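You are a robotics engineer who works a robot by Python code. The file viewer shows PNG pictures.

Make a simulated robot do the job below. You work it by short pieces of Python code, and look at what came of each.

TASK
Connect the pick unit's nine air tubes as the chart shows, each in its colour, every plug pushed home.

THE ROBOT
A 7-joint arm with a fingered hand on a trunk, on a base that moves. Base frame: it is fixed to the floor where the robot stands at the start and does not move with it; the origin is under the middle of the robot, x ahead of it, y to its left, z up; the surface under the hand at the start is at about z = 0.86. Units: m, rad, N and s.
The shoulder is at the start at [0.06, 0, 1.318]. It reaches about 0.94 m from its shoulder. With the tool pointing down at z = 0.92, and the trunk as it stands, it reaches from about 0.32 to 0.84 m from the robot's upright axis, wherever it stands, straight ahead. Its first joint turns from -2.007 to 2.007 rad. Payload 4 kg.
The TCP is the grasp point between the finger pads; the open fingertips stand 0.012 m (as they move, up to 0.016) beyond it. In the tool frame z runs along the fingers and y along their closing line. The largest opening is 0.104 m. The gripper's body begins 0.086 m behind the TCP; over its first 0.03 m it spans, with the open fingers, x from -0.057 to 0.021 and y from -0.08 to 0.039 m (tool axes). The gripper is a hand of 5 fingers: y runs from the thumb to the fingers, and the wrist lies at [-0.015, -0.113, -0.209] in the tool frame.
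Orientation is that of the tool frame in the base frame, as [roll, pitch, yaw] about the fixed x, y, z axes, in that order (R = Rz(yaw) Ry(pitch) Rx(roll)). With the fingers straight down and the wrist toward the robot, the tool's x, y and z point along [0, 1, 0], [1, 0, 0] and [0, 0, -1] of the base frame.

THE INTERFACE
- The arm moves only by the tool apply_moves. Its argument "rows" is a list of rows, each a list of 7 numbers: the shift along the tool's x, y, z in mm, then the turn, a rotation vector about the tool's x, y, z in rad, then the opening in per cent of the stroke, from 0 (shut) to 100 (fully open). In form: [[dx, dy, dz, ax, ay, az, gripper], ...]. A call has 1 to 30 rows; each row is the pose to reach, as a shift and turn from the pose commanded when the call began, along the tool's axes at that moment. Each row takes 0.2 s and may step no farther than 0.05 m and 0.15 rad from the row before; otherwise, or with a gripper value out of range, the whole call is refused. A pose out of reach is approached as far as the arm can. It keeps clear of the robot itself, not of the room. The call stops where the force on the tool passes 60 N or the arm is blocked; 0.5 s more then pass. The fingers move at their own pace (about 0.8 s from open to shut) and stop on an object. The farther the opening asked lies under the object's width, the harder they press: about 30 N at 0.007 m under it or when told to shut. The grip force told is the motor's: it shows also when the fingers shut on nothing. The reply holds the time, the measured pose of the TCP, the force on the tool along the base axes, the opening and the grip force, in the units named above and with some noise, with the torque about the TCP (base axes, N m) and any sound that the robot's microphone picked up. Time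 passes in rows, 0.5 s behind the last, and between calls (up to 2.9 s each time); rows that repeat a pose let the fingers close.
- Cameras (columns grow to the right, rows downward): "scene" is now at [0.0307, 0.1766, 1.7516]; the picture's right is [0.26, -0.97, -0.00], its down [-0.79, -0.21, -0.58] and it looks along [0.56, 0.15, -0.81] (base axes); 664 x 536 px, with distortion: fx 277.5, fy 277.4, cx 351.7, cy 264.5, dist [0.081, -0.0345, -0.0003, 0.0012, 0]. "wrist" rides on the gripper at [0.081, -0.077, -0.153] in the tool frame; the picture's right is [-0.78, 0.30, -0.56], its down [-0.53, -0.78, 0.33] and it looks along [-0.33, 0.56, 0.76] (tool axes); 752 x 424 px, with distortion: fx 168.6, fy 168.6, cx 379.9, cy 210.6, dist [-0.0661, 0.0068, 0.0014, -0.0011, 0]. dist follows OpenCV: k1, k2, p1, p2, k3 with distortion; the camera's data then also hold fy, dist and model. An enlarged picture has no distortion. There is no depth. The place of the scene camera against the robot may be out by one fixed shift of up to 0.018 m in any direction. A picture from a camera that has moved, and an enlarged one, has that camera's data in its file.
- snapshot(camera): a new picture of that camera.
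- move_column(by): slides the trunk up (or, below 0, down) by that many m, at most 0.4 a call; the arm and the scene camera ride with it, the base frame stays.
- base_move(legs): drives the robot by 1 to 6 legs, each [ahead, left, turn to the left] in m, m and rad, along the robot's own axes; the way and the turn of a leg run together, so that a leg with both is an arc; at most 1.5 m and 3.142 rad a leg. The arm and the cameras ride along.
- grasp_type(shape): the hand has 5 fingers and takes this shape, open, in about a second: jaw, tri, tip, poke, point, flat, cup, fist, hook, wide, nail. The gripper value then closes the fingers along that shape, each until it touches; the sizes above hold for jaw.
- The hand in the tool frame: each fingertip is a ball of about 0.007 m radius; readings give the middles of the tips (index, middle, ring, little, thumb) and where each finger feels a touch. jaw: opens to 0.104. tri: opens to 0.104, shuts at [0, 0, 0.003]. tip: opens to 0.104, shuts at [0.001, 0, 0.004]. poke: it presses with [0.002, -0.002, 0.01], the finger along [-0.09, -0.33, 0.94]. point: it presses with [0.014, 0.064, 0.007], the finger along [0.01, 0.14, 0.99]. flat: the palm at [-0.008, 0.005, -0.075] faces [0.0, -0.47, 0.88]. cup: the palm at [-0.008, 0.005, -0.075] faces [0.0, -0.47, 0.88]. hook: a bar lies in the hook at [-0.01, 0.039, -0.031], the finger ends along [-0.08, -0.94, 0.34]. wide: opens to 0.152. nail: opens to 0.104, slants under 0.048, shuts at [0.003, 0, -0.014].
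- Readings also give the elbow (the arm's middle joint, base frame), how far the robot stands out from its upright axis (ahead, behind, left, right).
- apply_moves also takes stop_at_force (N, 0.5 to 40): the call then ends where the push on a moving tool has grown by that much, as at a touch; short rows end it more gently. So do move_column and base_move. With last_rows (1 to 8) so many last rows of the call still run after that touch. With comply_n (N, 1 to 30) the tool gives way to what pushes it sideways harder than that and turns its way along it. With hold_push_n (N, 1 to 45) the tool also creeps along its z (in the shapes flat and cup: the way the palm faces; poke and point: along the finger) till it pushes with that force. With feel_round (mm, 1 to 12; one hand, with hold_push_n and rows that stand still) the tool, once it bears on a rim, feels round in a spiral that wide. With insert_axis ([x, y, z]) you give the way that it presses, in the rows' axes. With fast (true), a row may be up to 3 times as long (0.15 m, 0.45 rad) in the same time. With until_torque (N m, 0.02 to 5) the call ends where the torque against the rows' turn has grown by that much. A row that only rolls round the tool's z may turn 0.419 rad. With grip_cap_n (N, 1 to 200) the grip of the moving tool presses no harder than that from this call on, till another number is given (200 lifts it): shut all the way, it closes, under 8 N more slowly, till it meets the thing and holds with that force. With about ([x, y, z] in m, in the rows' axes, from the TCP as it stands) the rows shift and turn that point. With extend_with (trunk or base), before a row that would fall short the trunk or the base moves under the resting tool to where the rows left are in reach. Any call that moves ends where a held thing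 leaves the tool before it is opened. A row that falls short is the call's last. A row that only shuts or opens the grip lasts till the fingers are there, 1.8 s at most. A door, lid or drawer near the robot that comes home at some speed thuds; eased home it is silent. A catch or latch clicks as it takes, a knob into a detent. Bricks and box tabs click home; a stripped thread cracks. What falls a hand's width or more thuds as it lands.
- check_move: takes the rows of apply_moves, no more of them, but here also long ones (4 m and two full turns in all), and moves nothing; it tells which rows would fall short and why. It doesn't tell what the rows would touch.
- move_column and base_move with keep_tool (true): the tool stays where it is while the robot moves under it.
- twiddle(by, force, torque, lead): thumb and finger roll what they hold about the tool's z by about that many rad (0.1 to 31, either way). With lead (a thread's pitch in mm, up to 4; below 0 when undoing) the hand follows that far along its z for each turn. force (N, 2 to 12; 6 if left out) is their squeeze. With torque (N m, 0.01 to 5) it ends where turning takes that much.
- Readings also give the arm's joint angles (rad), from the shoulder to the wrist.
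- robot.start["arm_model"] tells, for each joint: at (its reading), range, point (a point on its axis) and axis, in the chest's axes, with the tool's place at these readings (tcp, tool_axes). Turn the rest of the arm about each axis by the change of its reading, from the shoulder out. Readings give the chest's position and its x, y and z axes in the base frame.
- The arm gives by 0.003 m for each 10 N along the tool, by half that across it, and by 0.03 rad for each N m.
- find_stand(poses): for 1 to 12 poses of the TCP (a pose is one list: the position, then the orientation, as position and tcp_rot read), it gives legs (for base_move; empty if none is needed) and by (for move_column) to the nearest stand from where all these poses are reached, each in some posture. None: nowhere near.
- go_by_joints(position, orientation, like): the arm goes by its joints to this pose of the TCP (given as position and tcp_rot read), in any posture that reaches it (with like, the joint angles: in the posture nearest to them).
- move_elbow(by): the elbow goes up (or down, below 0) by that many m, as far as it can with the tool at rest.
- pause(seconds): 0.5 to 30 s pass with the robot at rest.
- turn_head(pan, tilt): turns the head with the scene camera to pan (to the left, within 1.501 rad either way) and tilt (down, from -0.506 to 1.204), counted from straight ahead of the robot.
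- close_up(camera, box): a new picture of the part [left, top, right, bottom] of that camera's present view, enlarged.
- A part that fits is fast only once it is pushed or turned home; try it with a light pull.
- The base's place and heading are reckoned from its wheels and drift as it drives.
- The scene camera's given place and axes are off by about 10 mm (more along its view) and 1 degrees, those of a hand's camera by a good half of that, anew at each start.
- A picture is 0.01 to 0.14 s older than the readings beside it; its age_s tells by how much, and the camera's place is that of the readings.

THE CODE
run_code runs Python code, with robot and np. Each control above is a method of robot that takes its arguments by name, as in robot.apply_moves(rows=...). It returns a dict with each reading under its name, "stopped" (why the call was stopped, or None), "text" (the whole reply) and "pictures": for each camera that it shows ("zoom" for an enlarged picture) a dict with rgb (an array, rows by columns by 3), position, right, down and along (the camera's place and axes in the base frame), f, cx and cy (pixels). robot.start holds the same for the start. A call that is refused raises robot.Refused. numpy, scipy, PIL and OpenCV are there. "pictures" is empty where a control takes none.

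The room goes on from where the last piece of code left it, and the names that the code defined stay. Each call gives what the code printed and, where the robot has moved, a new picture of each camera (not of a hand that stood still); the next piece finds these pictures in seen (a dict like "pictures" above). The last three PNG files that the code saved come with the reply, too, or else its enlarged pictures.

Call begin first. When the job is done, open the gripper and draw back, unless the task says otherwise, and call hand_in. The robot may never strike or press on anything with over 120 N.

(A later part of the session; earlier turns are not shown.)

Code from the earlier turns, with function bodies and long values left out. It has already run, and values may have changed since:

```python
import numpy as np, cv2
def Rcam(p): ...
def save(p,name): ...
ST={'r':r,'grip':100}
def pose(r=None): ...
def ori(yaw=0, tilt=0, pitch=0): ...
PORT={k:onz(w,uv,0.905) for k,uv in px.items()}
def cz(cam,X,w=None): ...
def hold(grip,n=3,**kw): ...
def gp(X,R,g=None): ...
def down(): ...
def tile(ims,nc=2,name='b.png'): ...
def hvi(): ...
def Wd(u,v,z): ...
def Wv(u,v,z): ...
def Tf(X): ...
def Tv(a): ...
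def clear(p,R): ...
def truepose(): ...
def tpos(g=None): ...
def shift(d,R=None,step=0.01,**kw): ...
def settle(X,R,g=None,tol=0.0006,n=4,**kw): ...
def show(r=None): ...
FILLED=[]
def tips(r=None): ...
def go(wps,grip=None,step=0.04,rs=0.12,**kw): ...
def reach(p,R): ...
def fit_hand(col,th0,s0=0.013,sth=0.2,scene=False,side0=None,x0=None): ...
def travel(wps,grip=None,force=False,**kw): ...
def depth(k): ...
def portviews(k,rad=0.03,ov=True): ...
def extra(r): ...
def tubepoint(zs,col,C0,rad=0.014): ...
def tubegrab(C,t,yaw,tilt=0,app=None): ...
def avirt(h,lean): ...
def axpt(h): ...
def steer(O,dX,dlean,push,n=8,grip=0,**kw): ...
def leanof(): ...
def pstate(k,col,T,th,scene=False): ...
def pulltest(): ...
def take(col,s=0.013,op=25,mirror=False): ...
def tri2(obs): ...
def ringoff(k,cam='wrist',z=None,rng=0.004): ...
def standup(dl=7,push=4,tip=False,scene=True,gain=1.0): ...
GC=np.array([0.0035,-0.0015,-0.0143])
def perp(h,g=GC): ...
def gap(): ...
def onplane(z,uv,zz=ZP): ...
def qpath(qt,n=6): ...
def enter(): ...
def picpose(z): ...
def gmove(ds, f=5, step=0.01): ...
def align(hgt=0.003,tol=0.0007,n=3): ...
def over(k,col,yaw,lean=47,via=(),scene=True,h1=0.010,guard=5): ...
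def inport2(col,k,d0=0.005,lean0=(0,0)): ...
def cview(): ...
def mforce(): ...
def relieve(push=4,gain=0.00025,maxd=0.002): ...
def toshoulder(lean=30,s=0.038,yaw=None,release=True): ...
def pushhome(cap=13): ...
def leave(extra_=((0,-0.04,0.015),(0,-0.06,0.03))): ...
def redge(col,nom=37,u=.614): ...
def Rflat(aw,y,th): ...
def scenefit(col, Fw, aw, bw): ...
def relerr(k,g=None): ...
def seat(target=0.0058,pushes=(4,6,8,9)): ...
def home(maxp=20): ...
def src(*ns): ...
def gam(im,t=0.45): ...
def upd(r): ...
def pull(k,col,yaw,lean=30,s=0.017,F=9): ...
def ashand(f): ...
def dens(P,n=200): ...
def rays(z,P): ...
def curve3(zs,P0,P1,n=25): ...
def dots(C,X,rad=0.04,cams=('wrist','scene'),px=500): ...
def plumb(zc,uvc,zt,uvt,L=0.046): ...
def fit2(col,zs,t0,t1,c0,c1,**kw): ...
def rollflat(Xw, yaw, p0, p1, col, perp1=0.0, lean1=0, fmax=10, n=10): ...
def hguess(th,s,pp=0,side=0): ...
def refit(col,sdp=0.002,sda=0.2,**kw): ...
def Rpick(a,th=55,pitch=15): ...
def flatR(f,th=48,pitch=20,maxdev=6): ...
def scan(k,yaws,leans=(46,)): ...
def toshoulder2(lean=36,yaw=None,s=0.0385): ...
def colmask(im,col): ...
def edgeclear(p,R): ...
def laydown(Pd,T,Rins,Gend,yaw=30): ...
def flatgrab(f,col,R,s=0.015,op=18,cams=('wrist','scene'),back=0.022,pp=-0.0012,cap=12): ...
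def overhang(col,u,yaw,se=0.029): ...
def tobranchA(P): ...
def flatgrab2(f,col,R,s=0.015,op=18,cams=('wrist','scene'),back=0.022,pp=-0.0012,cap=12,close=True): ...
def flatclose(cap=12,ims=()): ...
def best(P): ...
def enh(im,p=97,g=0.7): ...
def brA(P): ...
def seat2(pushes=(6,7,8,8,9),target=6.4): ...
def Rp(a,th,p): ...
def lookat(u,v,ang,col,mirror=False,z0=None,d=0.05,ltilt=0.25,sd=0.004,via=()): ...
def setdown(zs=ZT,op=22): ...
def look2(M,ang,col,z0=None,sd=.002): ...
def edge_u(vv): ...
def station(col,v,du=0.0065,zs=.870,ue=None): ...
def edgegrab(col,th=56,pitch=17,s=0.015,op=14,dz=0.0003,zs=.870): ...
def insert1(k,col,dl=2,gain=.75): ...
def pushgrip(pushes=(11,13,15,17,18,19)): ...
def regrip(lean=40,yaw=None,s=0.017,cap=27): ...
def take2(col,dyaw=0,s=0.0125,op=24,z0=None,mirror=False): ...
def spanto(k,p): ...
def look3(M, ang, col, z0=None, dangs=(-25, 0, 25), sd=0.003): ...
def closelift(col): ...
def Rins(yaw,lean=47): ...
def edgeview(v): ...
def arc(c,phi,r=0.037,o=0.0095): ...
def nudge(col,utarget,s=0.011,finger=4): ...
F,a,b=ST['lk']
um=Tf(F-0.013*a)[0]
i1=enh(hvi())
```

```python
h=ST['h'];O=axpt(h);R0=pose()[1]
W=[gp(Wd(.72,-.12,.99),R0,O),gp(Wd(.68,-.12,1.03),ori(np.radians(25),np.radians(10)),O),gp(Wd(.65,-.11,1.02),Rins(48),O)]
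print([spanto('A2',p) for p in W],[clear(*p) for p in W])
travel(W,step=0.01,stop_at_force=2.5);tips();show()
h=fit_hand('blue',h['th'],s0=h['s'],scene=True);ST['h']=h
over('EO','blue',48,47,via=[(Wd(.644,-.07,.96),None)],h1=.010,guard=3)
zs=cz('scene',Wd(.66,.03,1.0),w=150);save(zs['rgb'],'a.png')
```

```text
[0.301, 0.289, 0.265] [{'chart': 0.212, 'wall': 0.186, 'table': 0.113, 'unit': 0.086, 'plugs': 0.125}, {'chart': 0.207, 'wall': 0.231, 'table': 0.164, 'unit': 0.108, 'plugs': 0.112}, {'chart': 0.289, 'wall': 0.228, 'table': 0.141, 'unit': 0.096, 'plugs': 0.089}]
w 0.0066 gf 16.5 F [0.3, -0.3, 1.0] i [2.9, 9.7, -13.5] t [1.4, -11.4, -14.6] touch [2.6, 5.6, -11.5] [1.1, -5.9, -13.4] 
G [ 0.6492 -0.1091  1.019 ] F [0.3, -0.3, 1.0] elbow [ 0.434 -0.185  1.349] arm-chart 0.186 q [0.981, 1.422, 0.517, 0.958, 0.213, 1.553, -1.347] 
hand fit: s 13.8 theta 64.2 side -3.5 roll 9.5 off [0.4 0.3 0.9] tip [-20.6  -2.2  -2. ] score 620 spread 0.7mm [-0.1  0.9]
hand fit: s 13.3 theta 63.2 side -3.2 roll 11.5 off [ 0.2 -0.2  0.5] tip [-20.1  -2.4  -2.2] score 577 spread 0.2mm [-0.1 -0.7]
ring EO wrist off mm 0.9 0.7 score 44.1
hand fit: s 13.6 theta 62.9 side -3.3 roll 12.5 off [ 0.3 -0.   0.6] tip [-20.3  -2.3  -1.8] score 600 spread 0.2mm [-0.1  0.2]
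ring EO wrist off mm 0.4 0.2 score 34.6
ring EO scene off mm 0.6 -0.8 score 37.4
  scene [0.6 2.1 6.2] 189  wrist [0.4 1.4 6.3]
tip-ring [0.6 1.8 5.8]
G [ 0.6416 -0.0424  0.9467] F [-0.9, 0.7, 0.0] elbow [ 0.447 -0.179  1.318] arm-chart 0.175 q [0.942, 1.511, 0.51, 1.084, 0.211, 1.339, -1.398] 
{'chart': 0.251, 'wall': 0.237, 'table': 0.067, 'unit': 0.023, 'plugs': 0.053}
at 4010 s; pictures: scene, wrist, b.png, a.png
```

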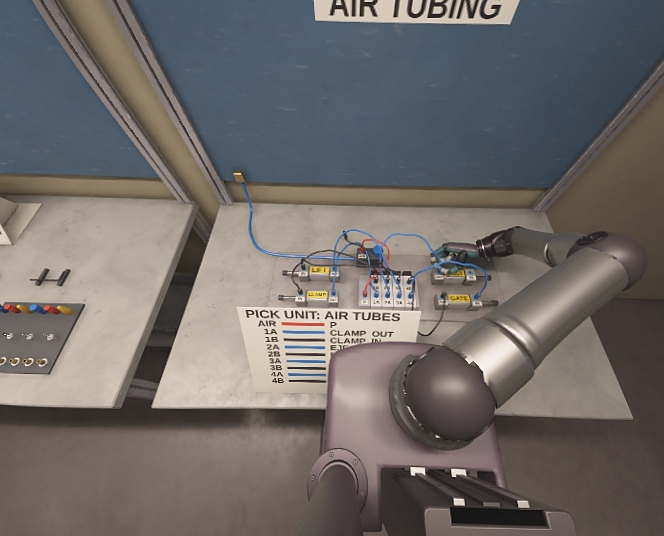

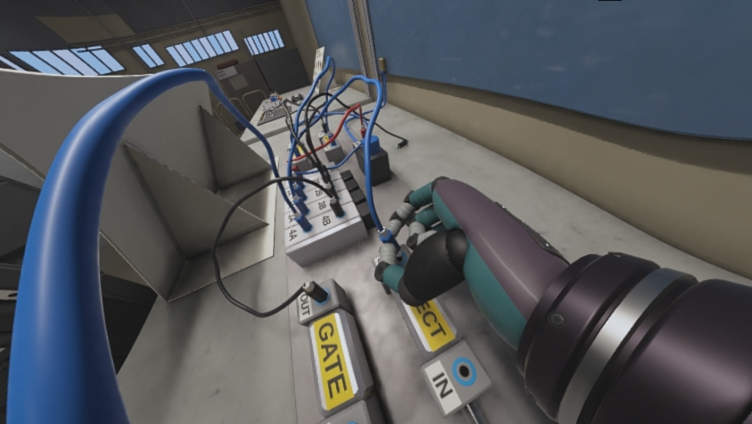

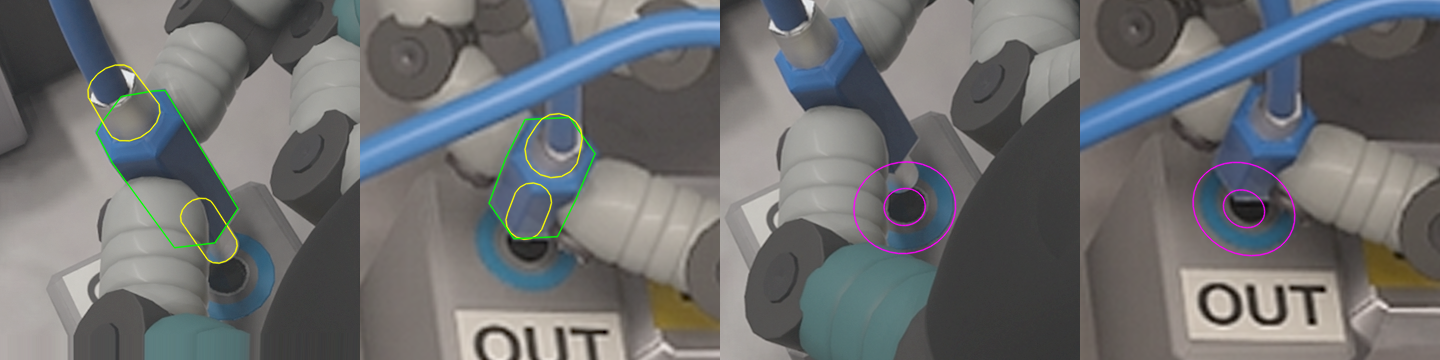

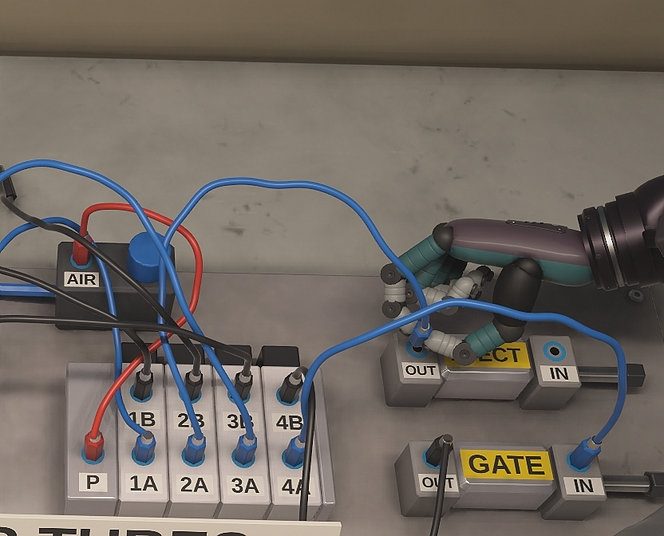

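```python
insert1('EO','blue',dl=1,gain=.6)
```

```text
ring EO wrist off mm 0.4 0.1 score 35.1
ring EO scene off mm 0.6 -0.8 score 36.7
  scene [0.6 2.1 6.2] 188  wrist [0.4 1.5 6.4]
tip-ring [0.5 1.8 5.9]
ring EO wrist off mm 0.8 -1.2 score 37.5
ring EO scene off mm 0.7 -0.8 score 34.7
  scene [-0.3 -1.   2.8] 182  wrist [-0.9 -1.1  3.8]
tip-ring [-0.8 -1.   3.4]
ring EO wrist off mm 1.3 -2.0 score 35.3
ring EO scene off mm 0.8 -0.8 score 32.4
  scene [ 0.7 -0.3  1.2] 183  wrist [-0.1 -0.1  2.7]
tip-ring [ 0.  -0.   2.3]

ring EO wrist off mm 1.5 -0.2 score 32.9
ring EO scene off mm 0.6 -1.0 score 30.2
  scene [ 0.4  0.8 -2.4] 168  wrist [-0.2  0.6 -1.9]
tip-ring [-0.   0.8 -2. ] by arm -1.8 [-0.6 -1.   1.6]
hand fit: s 13.2 theta 63.3 side -3.6 roll 11.8 off [ 0.3 -0.1  0.6] tip [-20.   -2.5  -2.2] score 580 spread 0.1mm [-0.2 -0.5]
 lean 47.0 plug axis [ 0.203 -0.193 -0.96 ] incl 16.3 tip-T [-0.1  0.6 -1.6] O-T [-5.2  5.4 22.6] F [-0.6 -1.   1.6] unit 0.015
[0.0002 0.0144 0.0006]
steer [ 3.1 -3.3  0. ]
None []
hand fit: s 12.6 theta 55.9 side -4.8 roll 8.0 off [-0.2 -0.4 -0.4] tip [-17.3  -3.4  -0.1] score 616 spread 0.6mm [-0.2  0.6]
 lean 46.0 plug axis [ 0.107 -0.139 -0.985] incl 10.1 tip-T [-0.9  0.  -2.8] O-T [-3.5  3.4 21.4] F [-2.9  1.   5. ] unit 0.014
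[0.0001 0.0133 0.0002] 22.539964507514206
at 4015 s; pictures: scene, wrist, a.png, b.png
```

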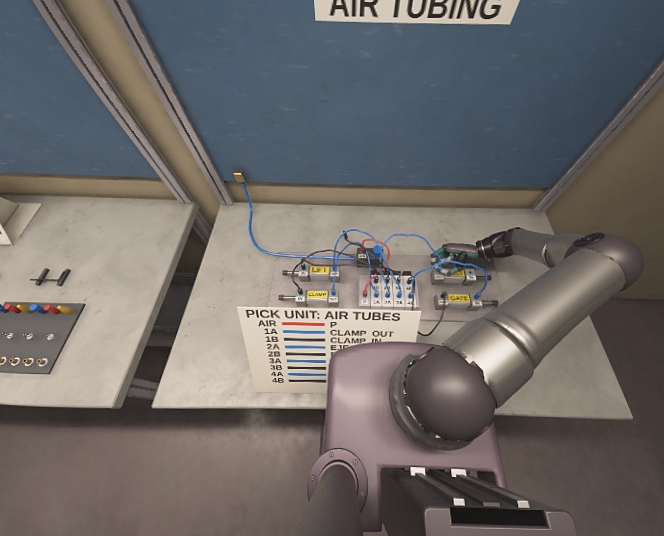

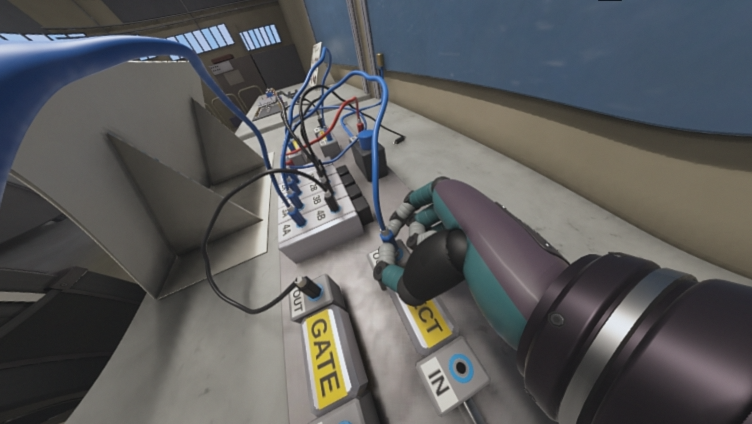

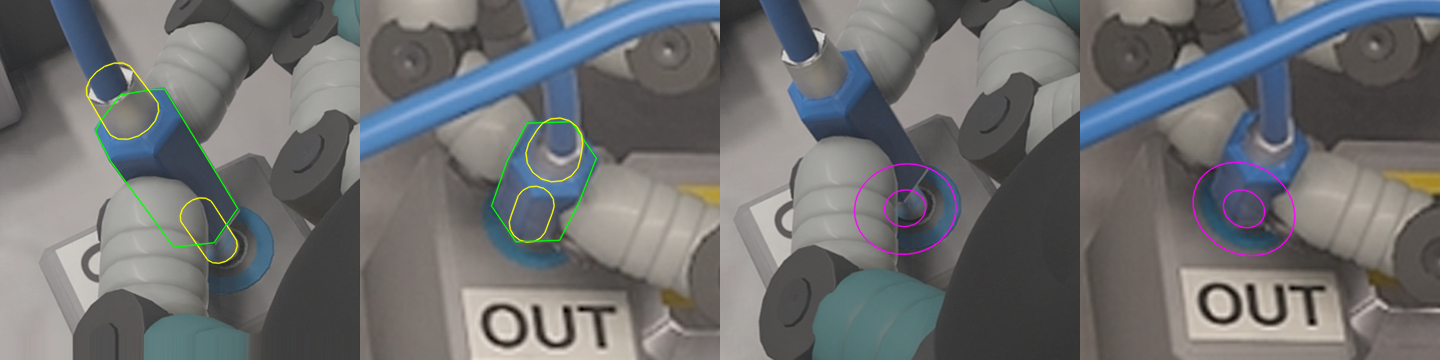

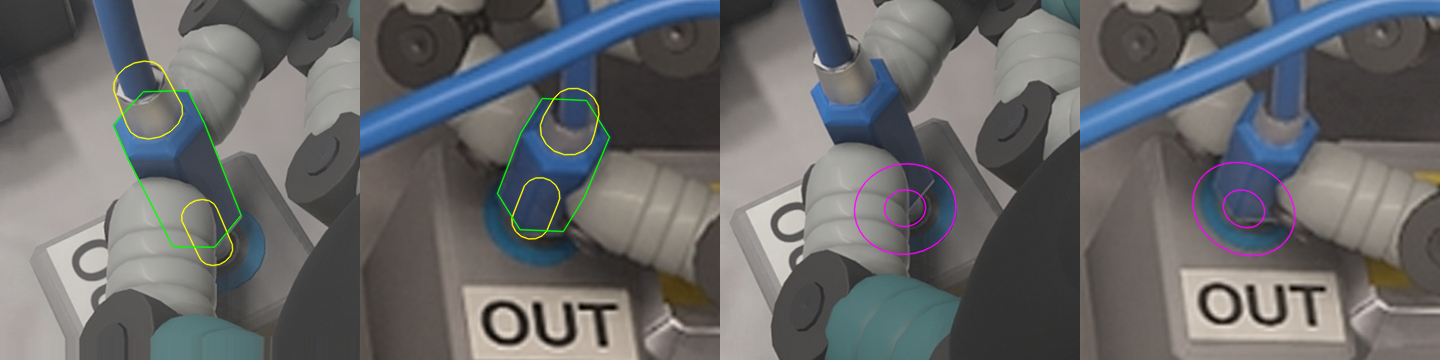

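```python
h=standup(dl=2,push=4.5,gain=.75,tip=True);print(np.round(perp(h),4),gap());tile(h['ims']+portviews('EO'),4,'a.png')
pt,Rt=truepose();aw=Tv(Rt@h['a']);inc=np.degrees(np.arccos(-aw[2]))
if inc<5.5: print(seat2())
```

```text
steer [ 2.  -2.6  0. ]
None []
hand fit: s 14.4 theta 46.1 side -3.7 roll 6.0 off [-0.1  0.5 -0. ] tip [-14.9  -2.6   3.8] score 599 spread 0.7mm [ 0.1 -0.6]
 lean 44.0 plug axis [ 0.018 -0.033 -0.999] incl 2.2 tip-T [-0.3  0.1 -3.1] O-T [-0.8  1.  23.3] F [-2.2  3.5  5.2] unit 0.012
[0.0003 0.0138 0.0006] 21.920310216782973
6 [-1.6  3.3  3. ] gap 21.9 [-1.8  1.7 -5.5]
7 [-1.7  3.1  6.6] gap 22.5 [-1.2  1.9 -5.6]
8 [-3.7  1.4  7.9] gap 22.2 [-1.3  1.7 -6. ]
8 [-2.8  1.5  7. ] gap 22.2 [-1.7  1.8 -6.1]
9 [-1.9  1.   8.6] gap 22.2 [-2.5  1.2 -7.1]
hand fit: s 13.0 theta 46.8 side -0.5 roll 8.9 off [-0.4  0.5 -0.4] tip [-14.9  -0.9   3. ] score 549 spread 0.5mm [0.1 0.2]
 lean 43.9 plug axis [ 0.065 -0.002 -0.998] incl 3.7 tip-T [-1.   2.  -6.4] O-T [-2.6  2.1 18.6] F [-1.9  0.8  7.7] unit 0.011
[0.     0.0132 0.0008]
-6.376098765918159
at 4025 s; pictures: scene, wrist, a.png, b.png
```

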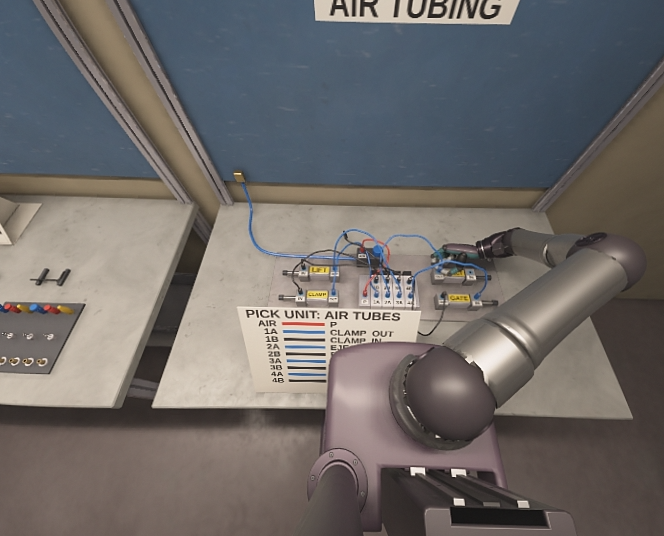

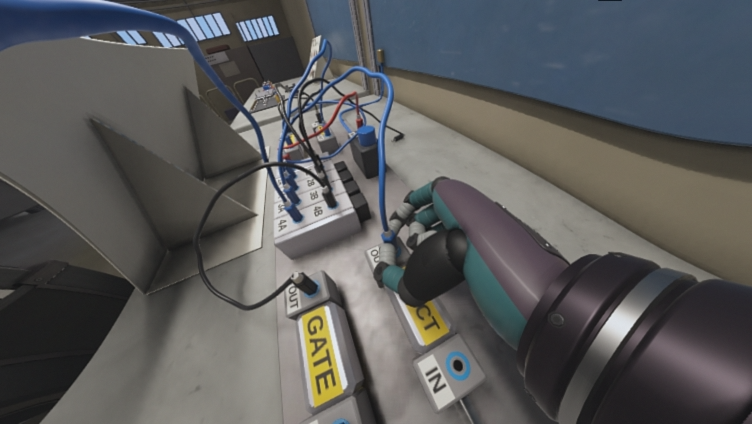

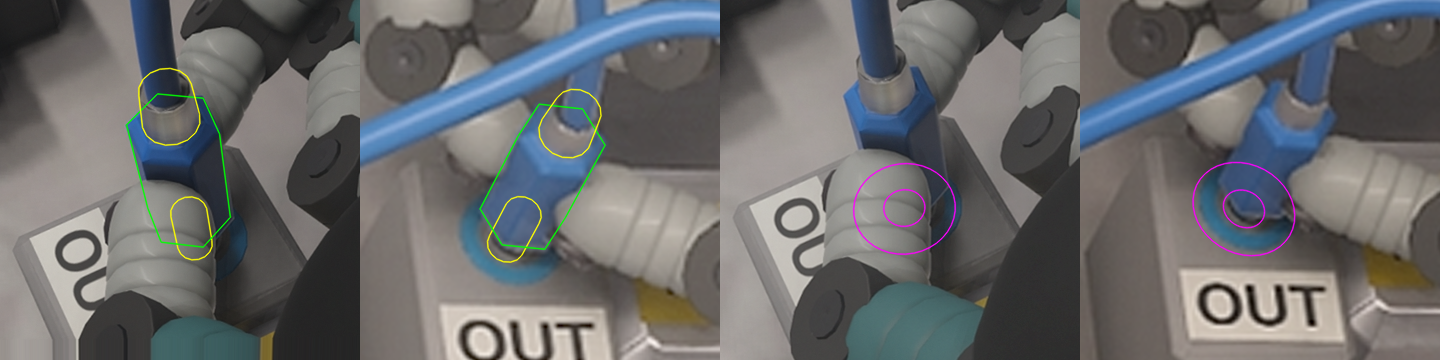

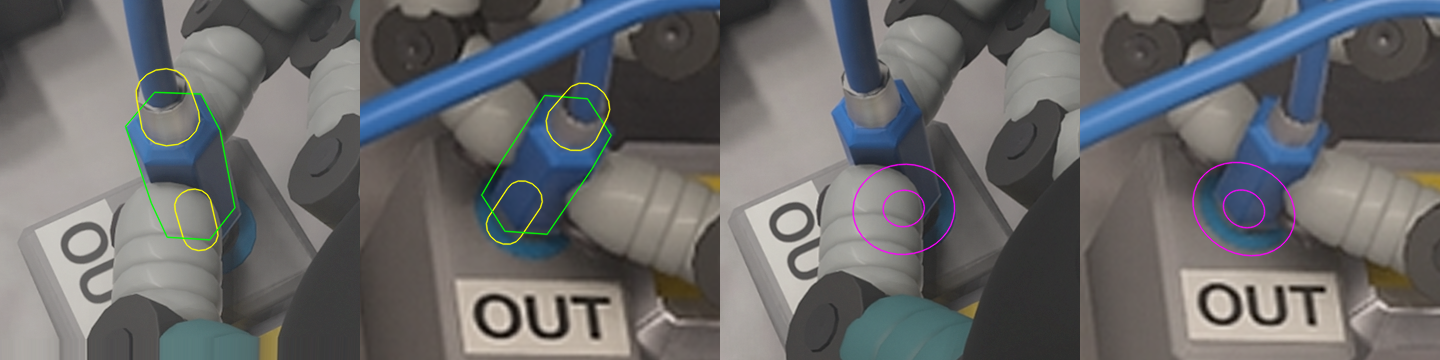

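```python
for d,p in [((0.0008,-0.0004),9),((0,0),10)]:
    r=steer(axpt(ST['h']),Wv(d[0],d[1],0),np.radians(0.7),p,n=3);r=hold(0,2,hold_push_n=p,insert_axis=down());e=Tv(tpos(axpt(ST['h']))-ST['T'])*1000
    print(p,Tv(mforce()).round(1),'gap %.1f'%gap(),e.round(1),extra(r))
    if e[2]<17 or gap()<19.5: break
h=pstate('EO','blue',ST['T'],np.radians(leanof()+2),scene=True)
regrip()
```

```text
9 [-3.7  1.1  9. ] gap 22.2 [-2.3  2.3 19. ] []
10 [-4.2  1.3 10.1] gap 22.2 [-3.5  2.5 18.2] []
hand fit: s 12.6 theta 46.5 side -1.3 roll 7.8 off [-0.7  0.2 -0.7] tip [-14.7  -1.5   2.5] score 552 spread 0.3mm [0.5 0.6]
 lean 42.8 plug axis [ 0.067 -0.022 -0.997] incl 4.1 tip-T [-1.7  1.5 -6.4] O-T [-3.4  2.  18.2] F [-3.5  1.3  9.9] unit 0.01
EO depth 8.4 mm, top leans u -2.4 v 4.2 deg, roll -28, off [-0.2 -0.4] score 618
{'chart': 0.235, 'wall': 0.235, 'table': 0.055, 'unit': 0.006, 'plugs': 0.057}
EO depth 6.1 mm, top leans u -3.1 v 3.1 deg, roll -29, off [ 0.4 -0.4] score 613
corr [ 1.1 -0.3  0. ]
w 0.009 gf 8.0 F [0.8, -0.4, 0.5] i [3.7, 10.6, -13.7] t [2.6, -13.5, -15.9] touch [0.6, 4.7, -12.0] [2.2, -6.4, -13.5] 
w 0.007 gf 15.8 F [0.0, 0.9, 0.8] i [3.7, 10.2, -14.4] t [1.6, -13.2, -14.8] touch [-0.5, 4.5, -10.0] [0.3, -7.2, -9.4] 
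w 0.0068 gf 27.1 F [-0.2, 0.8, 2.3] i [3.7, 9.5, -12.9] t [2.4, -12.7, -14.9] touch [-0.7, 4.8, -9.2] [-0.1, -6.7, -8.9] 
hand fit: s 13.9 theta 43.2 side -0.8 roll 6.2 off [-0.4 -0.3 -0.4] tip [-15.   -2.3   4.6] score 614 spread 0.7mm [-0.4  0.3]
[-0.0006  0.0145 -0.0004]
at 4037 s; pictures: scene, wrist, a.png
```

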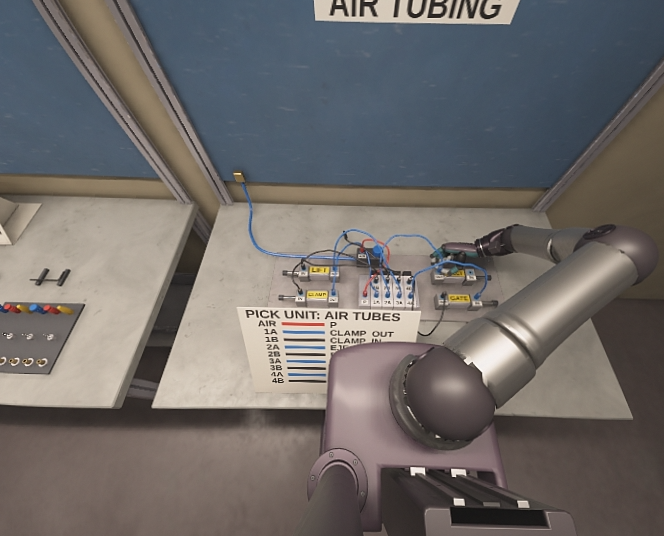

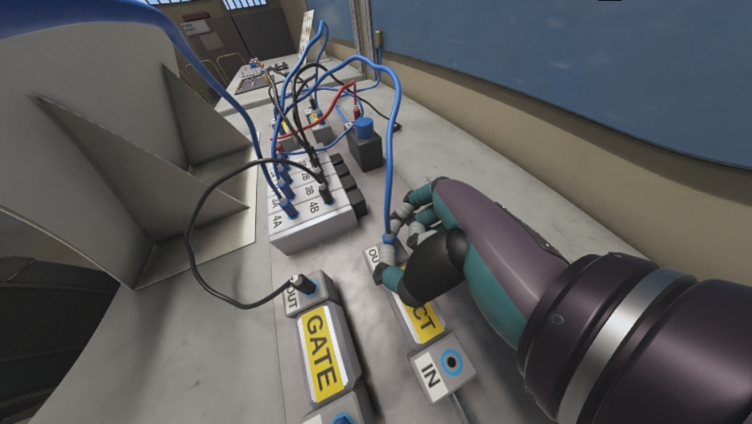

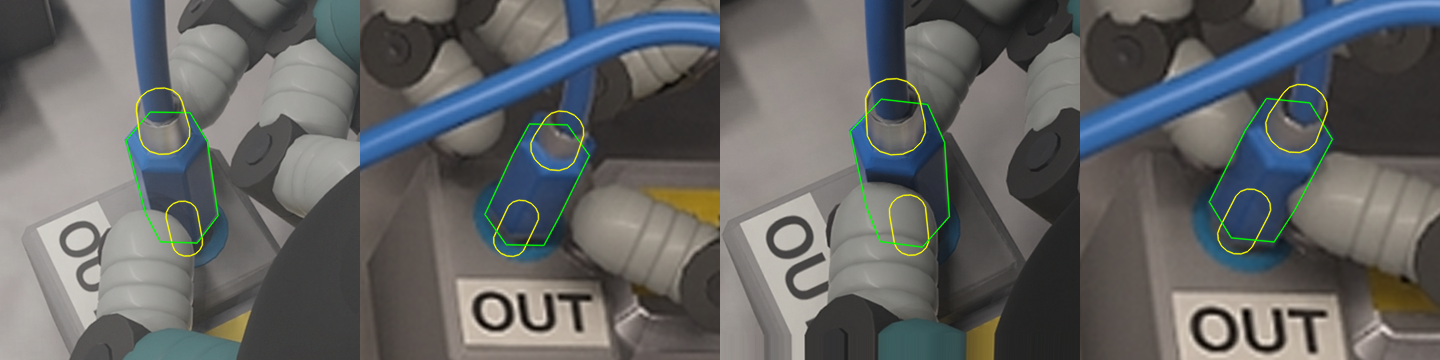

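```python
ok=pushgrip((8,12,15,18,20,21));print(ok)
if ok:
    r=hold(0,4,hold_push_n=16,insert_axis=down());print(Tv(r['force']).round(1),(Tv(tpos(ST['h']['tip'])-ST['T'])*1000).round(1))
```

```text
8 [] [ 1.1 -0.1  7. ] gap 22.3 w 6.8 gf 27.0 [-0.9  0.2 -5.8]
12 [] [ 0.4  0.1 11.2] gap 22.2 w 6.8 gf 26.7 [ 0.2  0.3 -7.1]
15 [] [1.1 1.  8.5] gap 21.7 w 7.0 gf 27.2 [ 1.4 -2.  -8.9]
  !! 4040.7 heard: snap
18 ['heard: snap'] [ 0.2 -0.6 10.9] gap 22.4 w 7.3 gf 27.7 [ -0.6  -0.4 -12.9]
hand fit: s 13.4 theta 41.9 side -3.1 roll -0.2 off [-0.2  0.  -0.2] tip [-12.9  -3.1   3.3] score 682 spread 0.2mm [0.1 0.8]
 lean 40.0 plug axis [-0.013 -0.063 -0.998] incl 3.7 tip-T [ -1.8  -0.4 -10.5] O-T [-1.4  1.2 14.8] F [ 0.2 -0.6 10.9] unit 0.005
[-0.0004  0.0121 -0.0003]
True
[-0.5 -0.5 15.7] [ -1.5  -1.5 -10.6]
at 4042 s; pictures: scene, wrist, b.png
```

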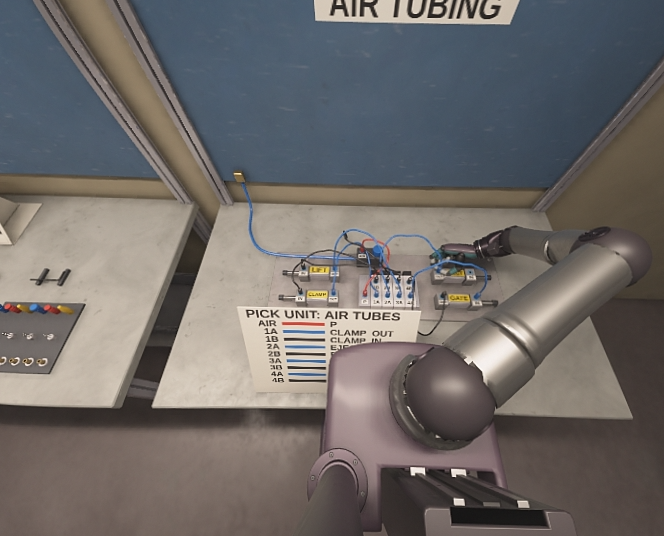

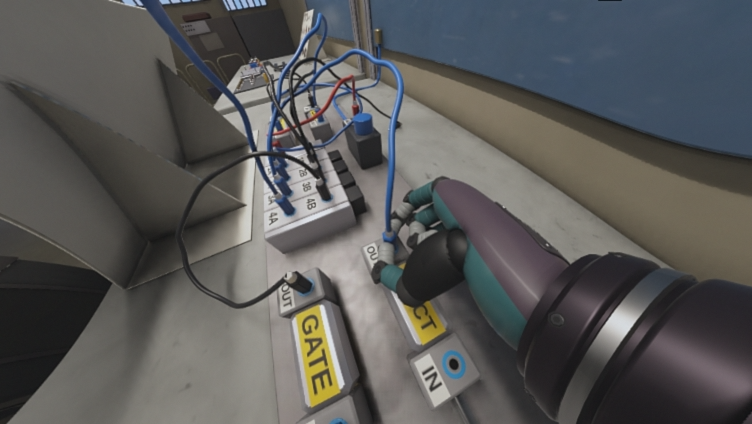

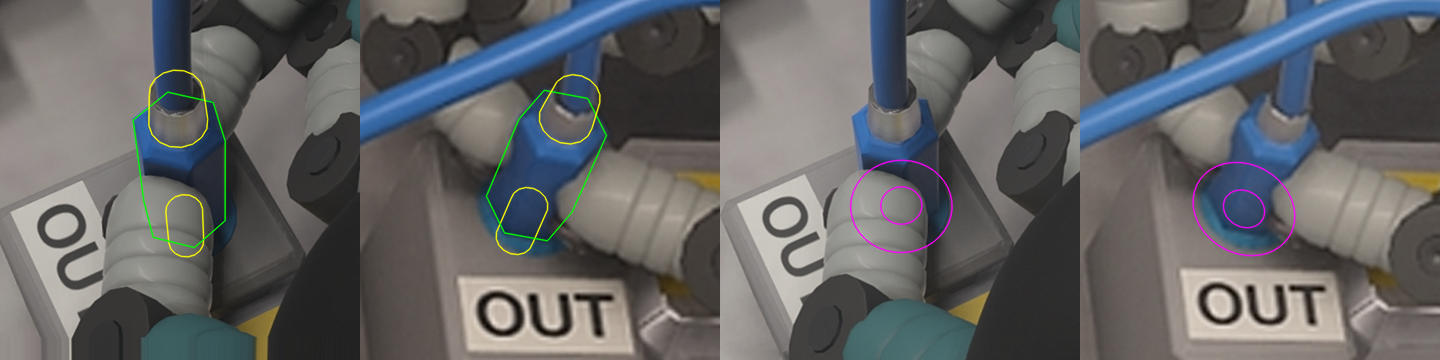

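```python
leave(extra_=((.03,-.02,.012),(.03,-.01,.05),(0.01,0,.10)))
print(FILLED)
W=[gp(Wd(.76,-.02,1.17),ori(np.radians(65),np.radians(25))),gp(Wd(.78,.10,1.17),ori(np.radians(75),np.radians(15)))]
print([clear(*p) for p in W],[round(reach(*p),3) for p in W])
travel(W,grip=22,step=0.025,stop_at_force=3);upd(robot.pause(seconds=0.5));show()
zs=cz('scene',Wd(.68,.16,.98),w=112);zw=cz('wrist',Wd(.67,.17,.98),w=250);save(zs['rgb'],'a.png');save(enh(zw['rgb']),'b.png')
```

```text
G [ 0.7306 -0.0921  1.0915] F [-0.2, 0.1, 0.5] elbow [ 0.468 -0.15   1.388] arm-chart 0.189 q [0.845, 1.312, 0.548, 0.848, 0.236, 1.548, -1.204] 
['AIR', 'P', 'CO', 'A1', 'CI', 'B1', 'A2', 'B2', 'A3', 'B3', 'A4', 'B4', 'GO', 'GI', 'LI', 'LO', 'EO']
[{'chart': 0.332, 'wall': 0.113, 'table': 0.304, 'unit': 0.25, 'plugs': 0.235}, {'chart': 0.327, 'wall': 0.099, 'table': 0.304, 'unit': 0.216, 'plugs': 0.22}] [np.float64(0.62), np.float64(0.59)]
G [0.7815 0.1005 1.1733] F [-0.8, 0.2, -0.6] elbow [ 0.491 -0.057  1.486] arm-chart 0.203 q [0.574, 1.005, 0.684, 1.136, 0.12, 1.265, -1.386]
at 4067 s; pictures: scene, wrist, a.png, b.png
```

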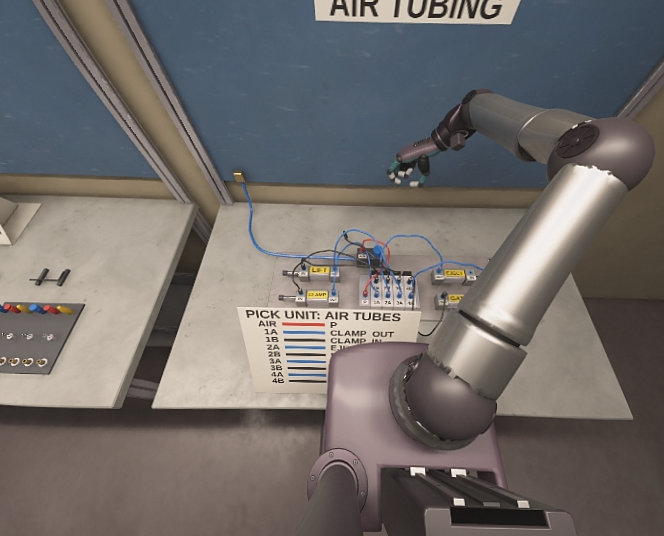

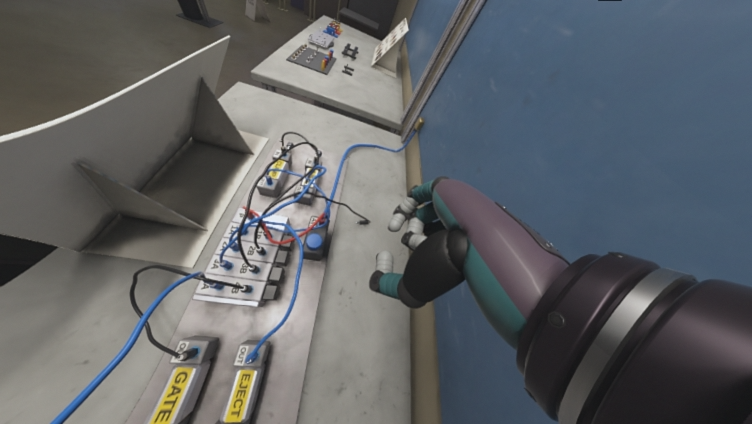

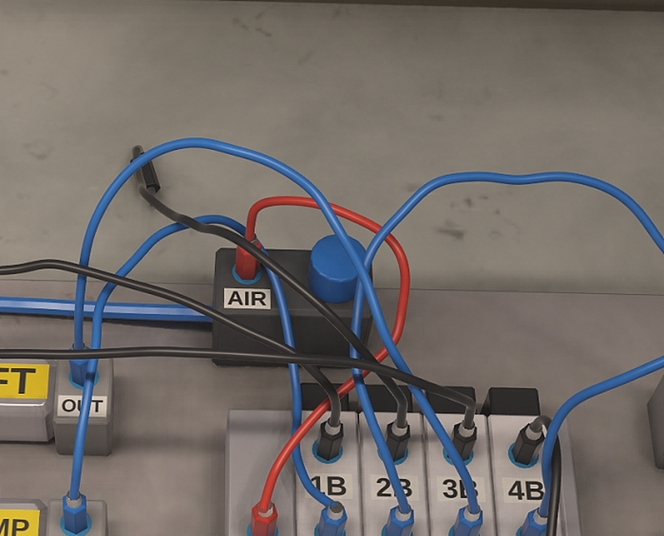

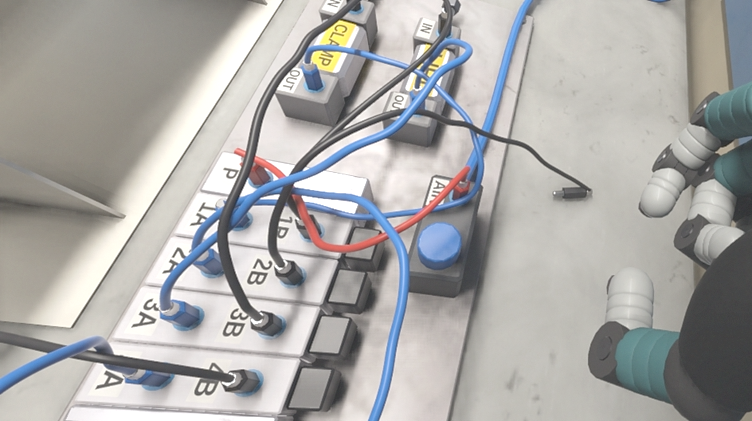

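```python
print(onplane(zw,(591,190),.866),onplane(zw,(554,195),.866),onplane(zs,(137,147),.866))
W=[gp(Wd(.84,.22,1.14),ori(np.radians(45),np.radians(5))),gp(Wd(.855,.25,.94),ori(np.radians(25),np.radians(0)))]
print([clear(*p) for p in W],[round(reach(*p),3) for p in W])
travel(W,grip=50,step=0.02,stop_at_force=3);upd(robot.pause(seconds=0.5));show()
z=cz('wrist',Wd(.81,.275,.87),w=220);save(enh(z['rgb']),'a.png');zs=cz('scene',Wd(.79,.27,.90),w=112);save(zs['rgb'],'b.png')
```

```text
[0.8395 0.2753 0.866 ] [0.7976 0.2595 0.866 ] [0.8409 0.274  0.866 ]
[{'chart': 0.314, 'wall': 0.063, 'table': 0.274, 'unit': 0.202, 'plugs': 0.194}, {'chart': 0.271, 'wall': 0.062, 'table': 0.074, 'unit': 0.088, 'plugs': 0.091}] [np.float64(0.543), np.float64(0.549)]
G [0.8555 0.2494 0.9415] F [0.2, 0.3, 0.5] elbow [0.572 0.093 1.419] arm-chart 0.179 q [0.037, 1.222, 0.295, 1.349, 0.246, -0.014, -0.703]
at 4084 s; pictures: scene, wrist, a.png, b.png
```

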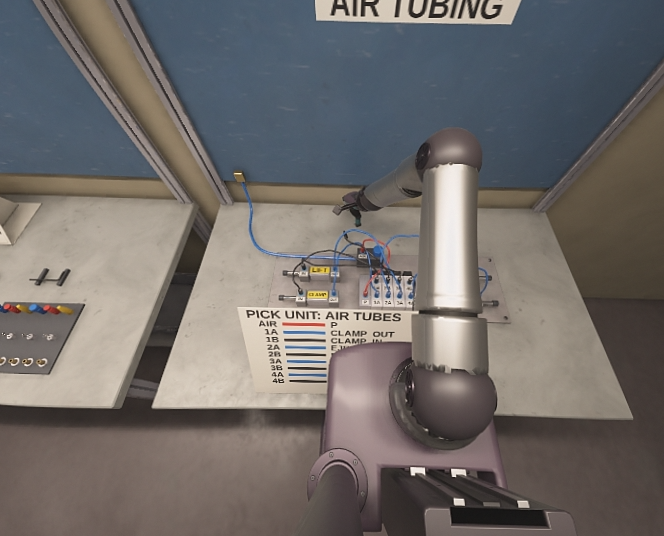

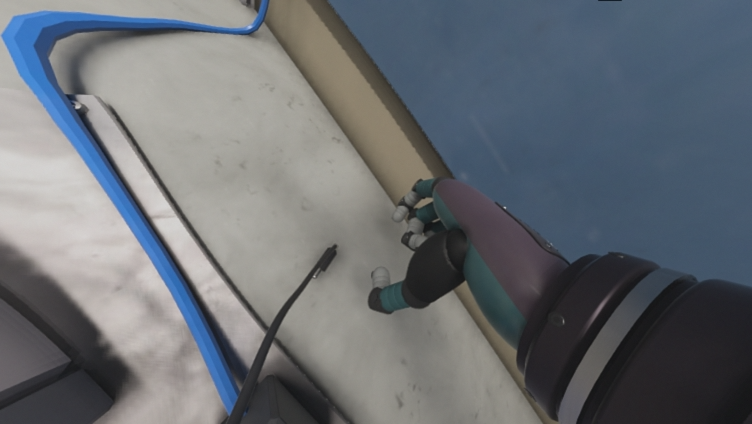

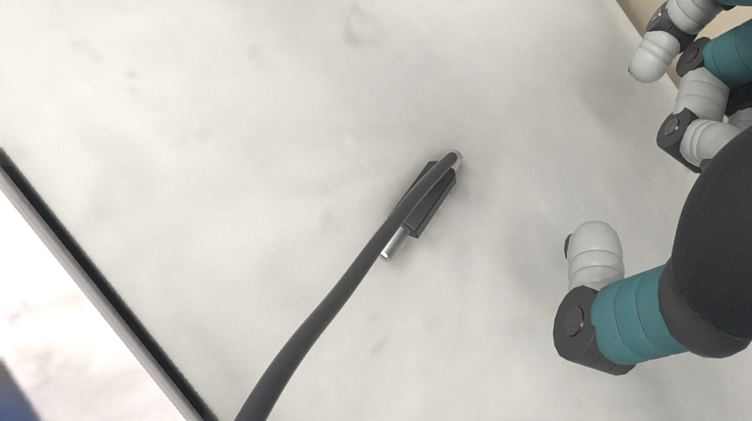

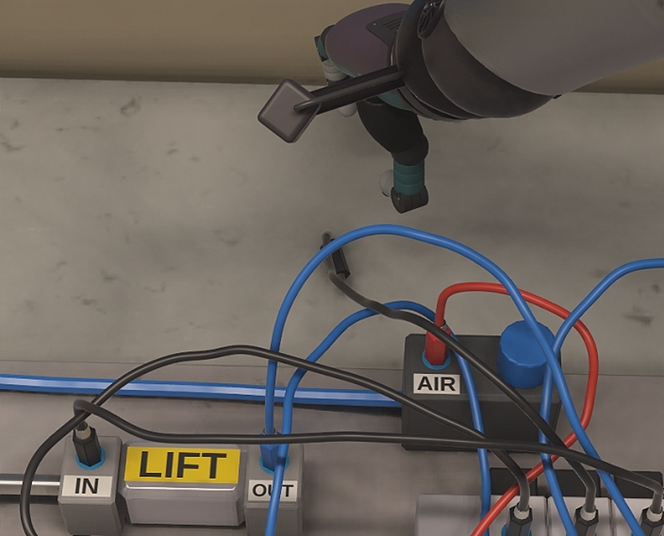

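```python
for z_ in (zw,z): z_['Rc']=Rcam(z_)
X,D=curve3((z,zw),[(452,157),(400,215),(360,270),(310,330),(275,380),(250,420)],[(588,188),(560,170),(528,147),(490,135),(455,122)],n=9);print(np.c_[X,D].round(3))
print(onplane(z,(457,151),.866),onplane(z,(385,257),.866))
```

```text
[[0.834 0.274 0.872 0.   ]
 [0.815 0.273 0.883 0.   ]
 [0.798 0.272 0.899 0.   ]
 [0.785 0.27  0.913 0.   ]
 [0.774 0.27  0.924 0.   ]
 [0.766 0.269 0.931 0.   ]
 [0.759 0.268 0.937 0.   ]
 [0.753 0.267 0.942 0.   ]
 [0.748 0.266 0.946 0.   ]]
[0.84   0.2742 0.866 ] [0.7961 0.2604 0.866 ]
at 4084 s; pictures: none, as the robot has not moved
```

```python
R=ori(np.radians(42),np.radians(6),np.radians(-2));TT=np.array(ST['r']['fingertips'][4]);print(TT)
for uv in [(.779,.252),(.781,.272),(.801,.2725),(.83,.236),(.848,.236)]:
    P=gp(Wd(uv[0],uv[1],.8695),R,TT);print(uv,clear(*P),round(reach(*P),3),Tf(P[0]+R@[.081,-.077,-.153]).round(3),Tf(P[0]+R@[-.015,-.113,-.209]).round(3))
travel([gp(Wd(.80,.245,.91),R,TT)],step=0.01,stop_at_force=2.5)
settle(Wd(.781,.251,.885),R,g=TT,stop_at_force=2.5,n=2)
r=shift(np.array([0,0,-0.018]),step=0.002,stop_at_force=1.5);print((r['stopped'] or '')[:20],Tf(tpos(TT)))
zI=tpos(TT)[2]+(0.0012 if r['stopped'] else 0.0005)
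z1=cz('wrist',Wd(.81,.265,.87),w=200)
for uv in [(.781,.272),(.797,.2735)]:
    settle(Wd(uv[0],uv[1],zI),R,g=TT,stop_at_force=3,n=1)
z2=cz('wrist',Wd(.81,.265,.87),w=200);print(Tf(tpos(TT)))
save(enh(z1['rgb']),'a.png');save(enh(z2['rgb']),'b.png')
```

```text
[ 0.0006 -0.0343 -0.0117]
(0.779, 0.252) {'chart': 0.239, 'wall': 0.102, 'table': 0.009, 'unit': 0.029, 'plugs': 0.025} 0.554 [0.7   0.269 1.017] [0.739 0.168 1.061]
(0.781, 0.272) {'chart': 0.241, 'wall': 0.1, 'table': 0.009, 'unit': 0.031, 'plugs': 0.028} 0.559 [0.702 0.289 1.017] [0.741 0.188 1.061]
(0.801, 0.2725) {'chart': 0.26, 'wall': 0.08, 'table': 0.009, 'unit': 0.05, 'plugs': 0.046} 0.577 [0.722 0.289 1.017] [0.761 0.189 1.061]
(0.83, 0.236) {'chart': 0.288, 'wall': 0.051, 'table': 0.009, 'unit': 0.064, 'plugs': 0.045} 0.599 [0.751 0.253 1.017] [0.79  0.152 1.061]
(0.848, 0.236) {'chart': 0.305, 'wall': 0.033, 'table': 0.009, 'unit': 0.07, 'plugs': 0.055} 0.616 [0.769 0.253 1.017] [0.808 0.152 1.061]
stopped in row 10: t [0.7801 0.2506 0.8687]
[0.7971 0.2739 0.8678]
at 4094 s; pictures: scene, wrist, a.png, b.png
```

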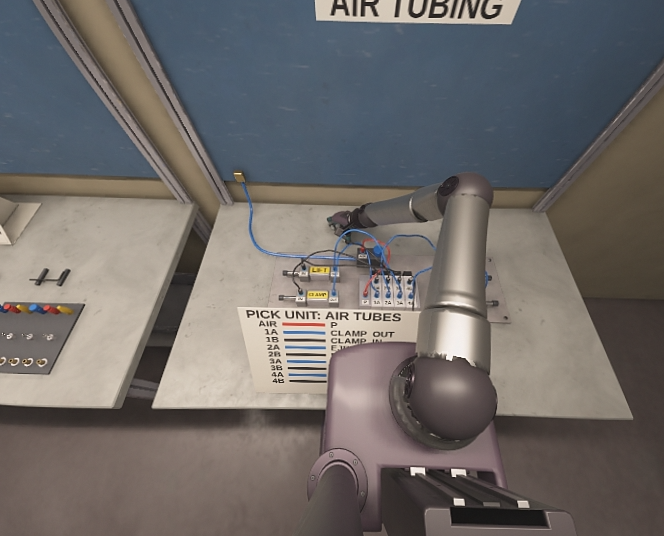

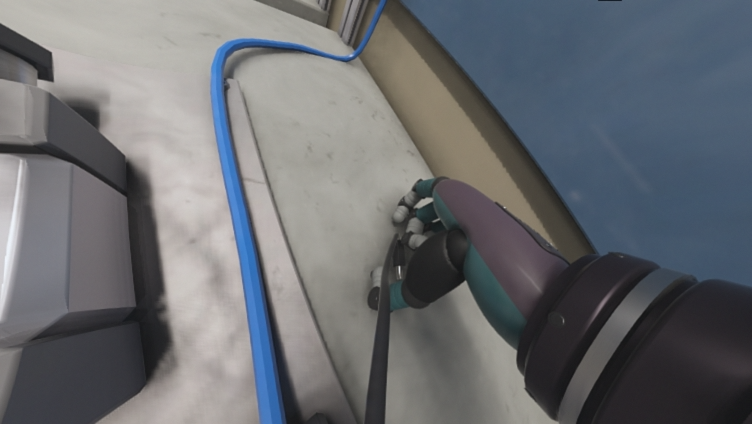

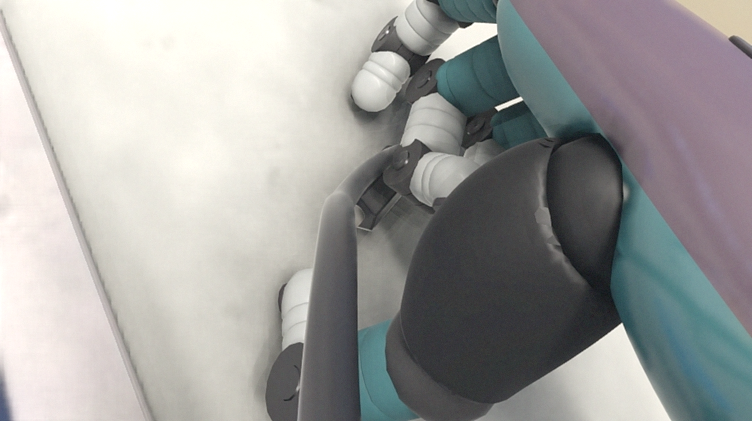

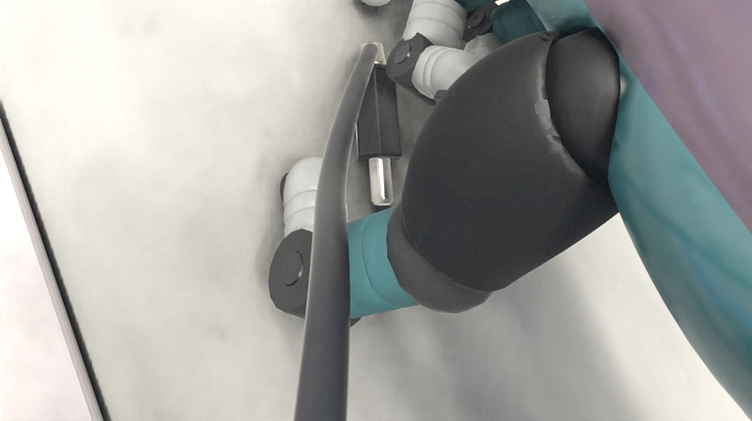

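```python
c=onplane(z2,(372,44),.866);t=onplane(z2,(383,205),.866);print(c,t,np.degrees(np.arctan2(*(t-c)[[1,0]])))
zI=max(zI,.8695)
def arcc(c,phi,r=0.036,o=0.0095): p=np.radians(phi);return Wd(c[0]+r*np.cos(p)+o*np.sin(p),c[1]+r*np.sin(p)-o*np.cos(p),zI)
ph=np.degrees(np.arctan2(*(t-c)[[1,0]]))%360
settle(arcc(c,ph-5),R,g=TT,stop_at_force=3,n=1)
go([gp(arcc(c,p),R,TT) for p in (ph+10,ph+25)],step=0.004,stop_at_force=3);print(Tf(tpos(TT)))
z2=cz('wrist',Wd(.825,.27,.87),w=200);save(enh(z2['rgb']),'a.png')
```

```text
[0.8379 0.3018 0.866 ] [0.8157 0.2607 0.866 ] -118.34007030397316
[0.8278 0.2696 0.8701]
at 4097 s; pictures: scene, wrist, a.png
```

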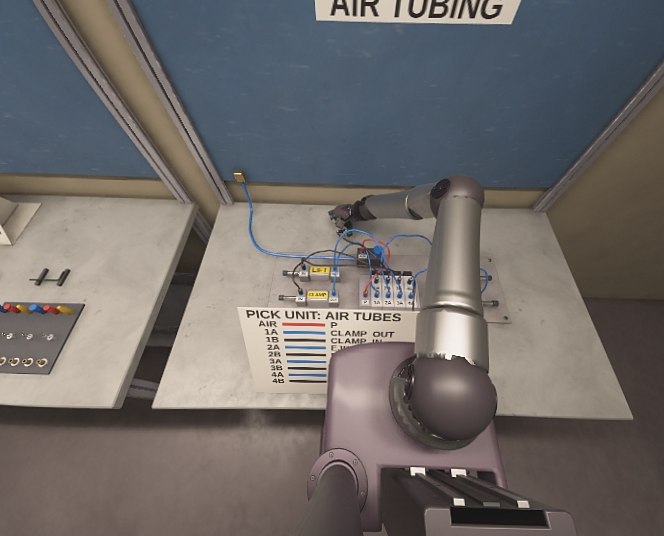

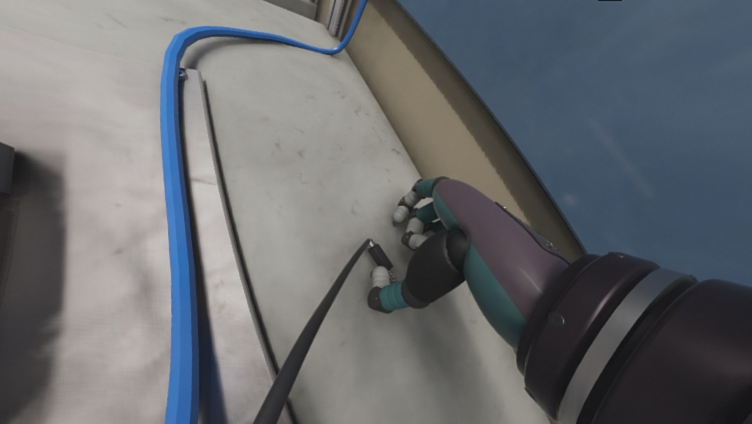

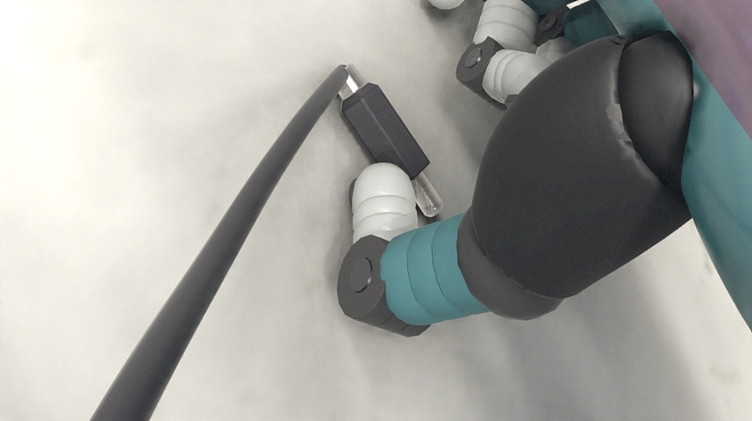

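```python
c=onplane(z2,(345,66),.866);t=onplane(z2,(435,213),.866);ph=np.degrees(np.arctan2(*(t-c)[[1,0]]))%360;print(c,t,ph)
go([gp(arcc(c,p,r=0.029,o=0.0135),R,TT) for p in (ph+8,ph+18,ph+26)],step=0.004,stop_at_force=3);print(Tf(tpos(TT)),clear(*pose()))
gmove([(-.004,-.002,0.0),(0,0,.02)],f=3)
ang=ph+24-360;M=c[:2]+0.020*np.array([np.cos(np.radians(ang)),np.sin(np.radians(ang))])
travel([gp(Wd(M[0]+.004,M[1]-.006,.90),ori(np.radians(ang+90)))],grip=35,step=0.01,stop_at_force=3);upd(robot.pause(seconds=0.5));show()
z=cz('wrist',Wd(M[0],M[1],.87),w=160);save(enh(z['rgb']),'a.png')
im=look3(M,ang,'black',dangs=(-15,0,15),sd=0.004);tile([im],4)
```

```text
[0.8356 0.3041 0.866 ] [0.8425 0.2581 0.866 ] 278.4696750710935
[0.8394 0.2718 0.8701] {'chart': 0.298, 'wall': 0.041, 'table': 0.011, 'unit': 0.081, 'plugs': 0.072}
G [0.8498 0.2823 0.9009] F [0.8, 0.0, 0.1] elbow [0.585 0.092 1.374] arm-chart 0.160 q [0.04, 1.351, 0.374, 1.257, 0.112, -0.005, -0.735] 
fit mid [0.8445 0.2851 0.866 ] ang -57.9 el 0.0 score 0.00 198
at 4102 s; pictures: scene, wrist, a.png, b.png
```

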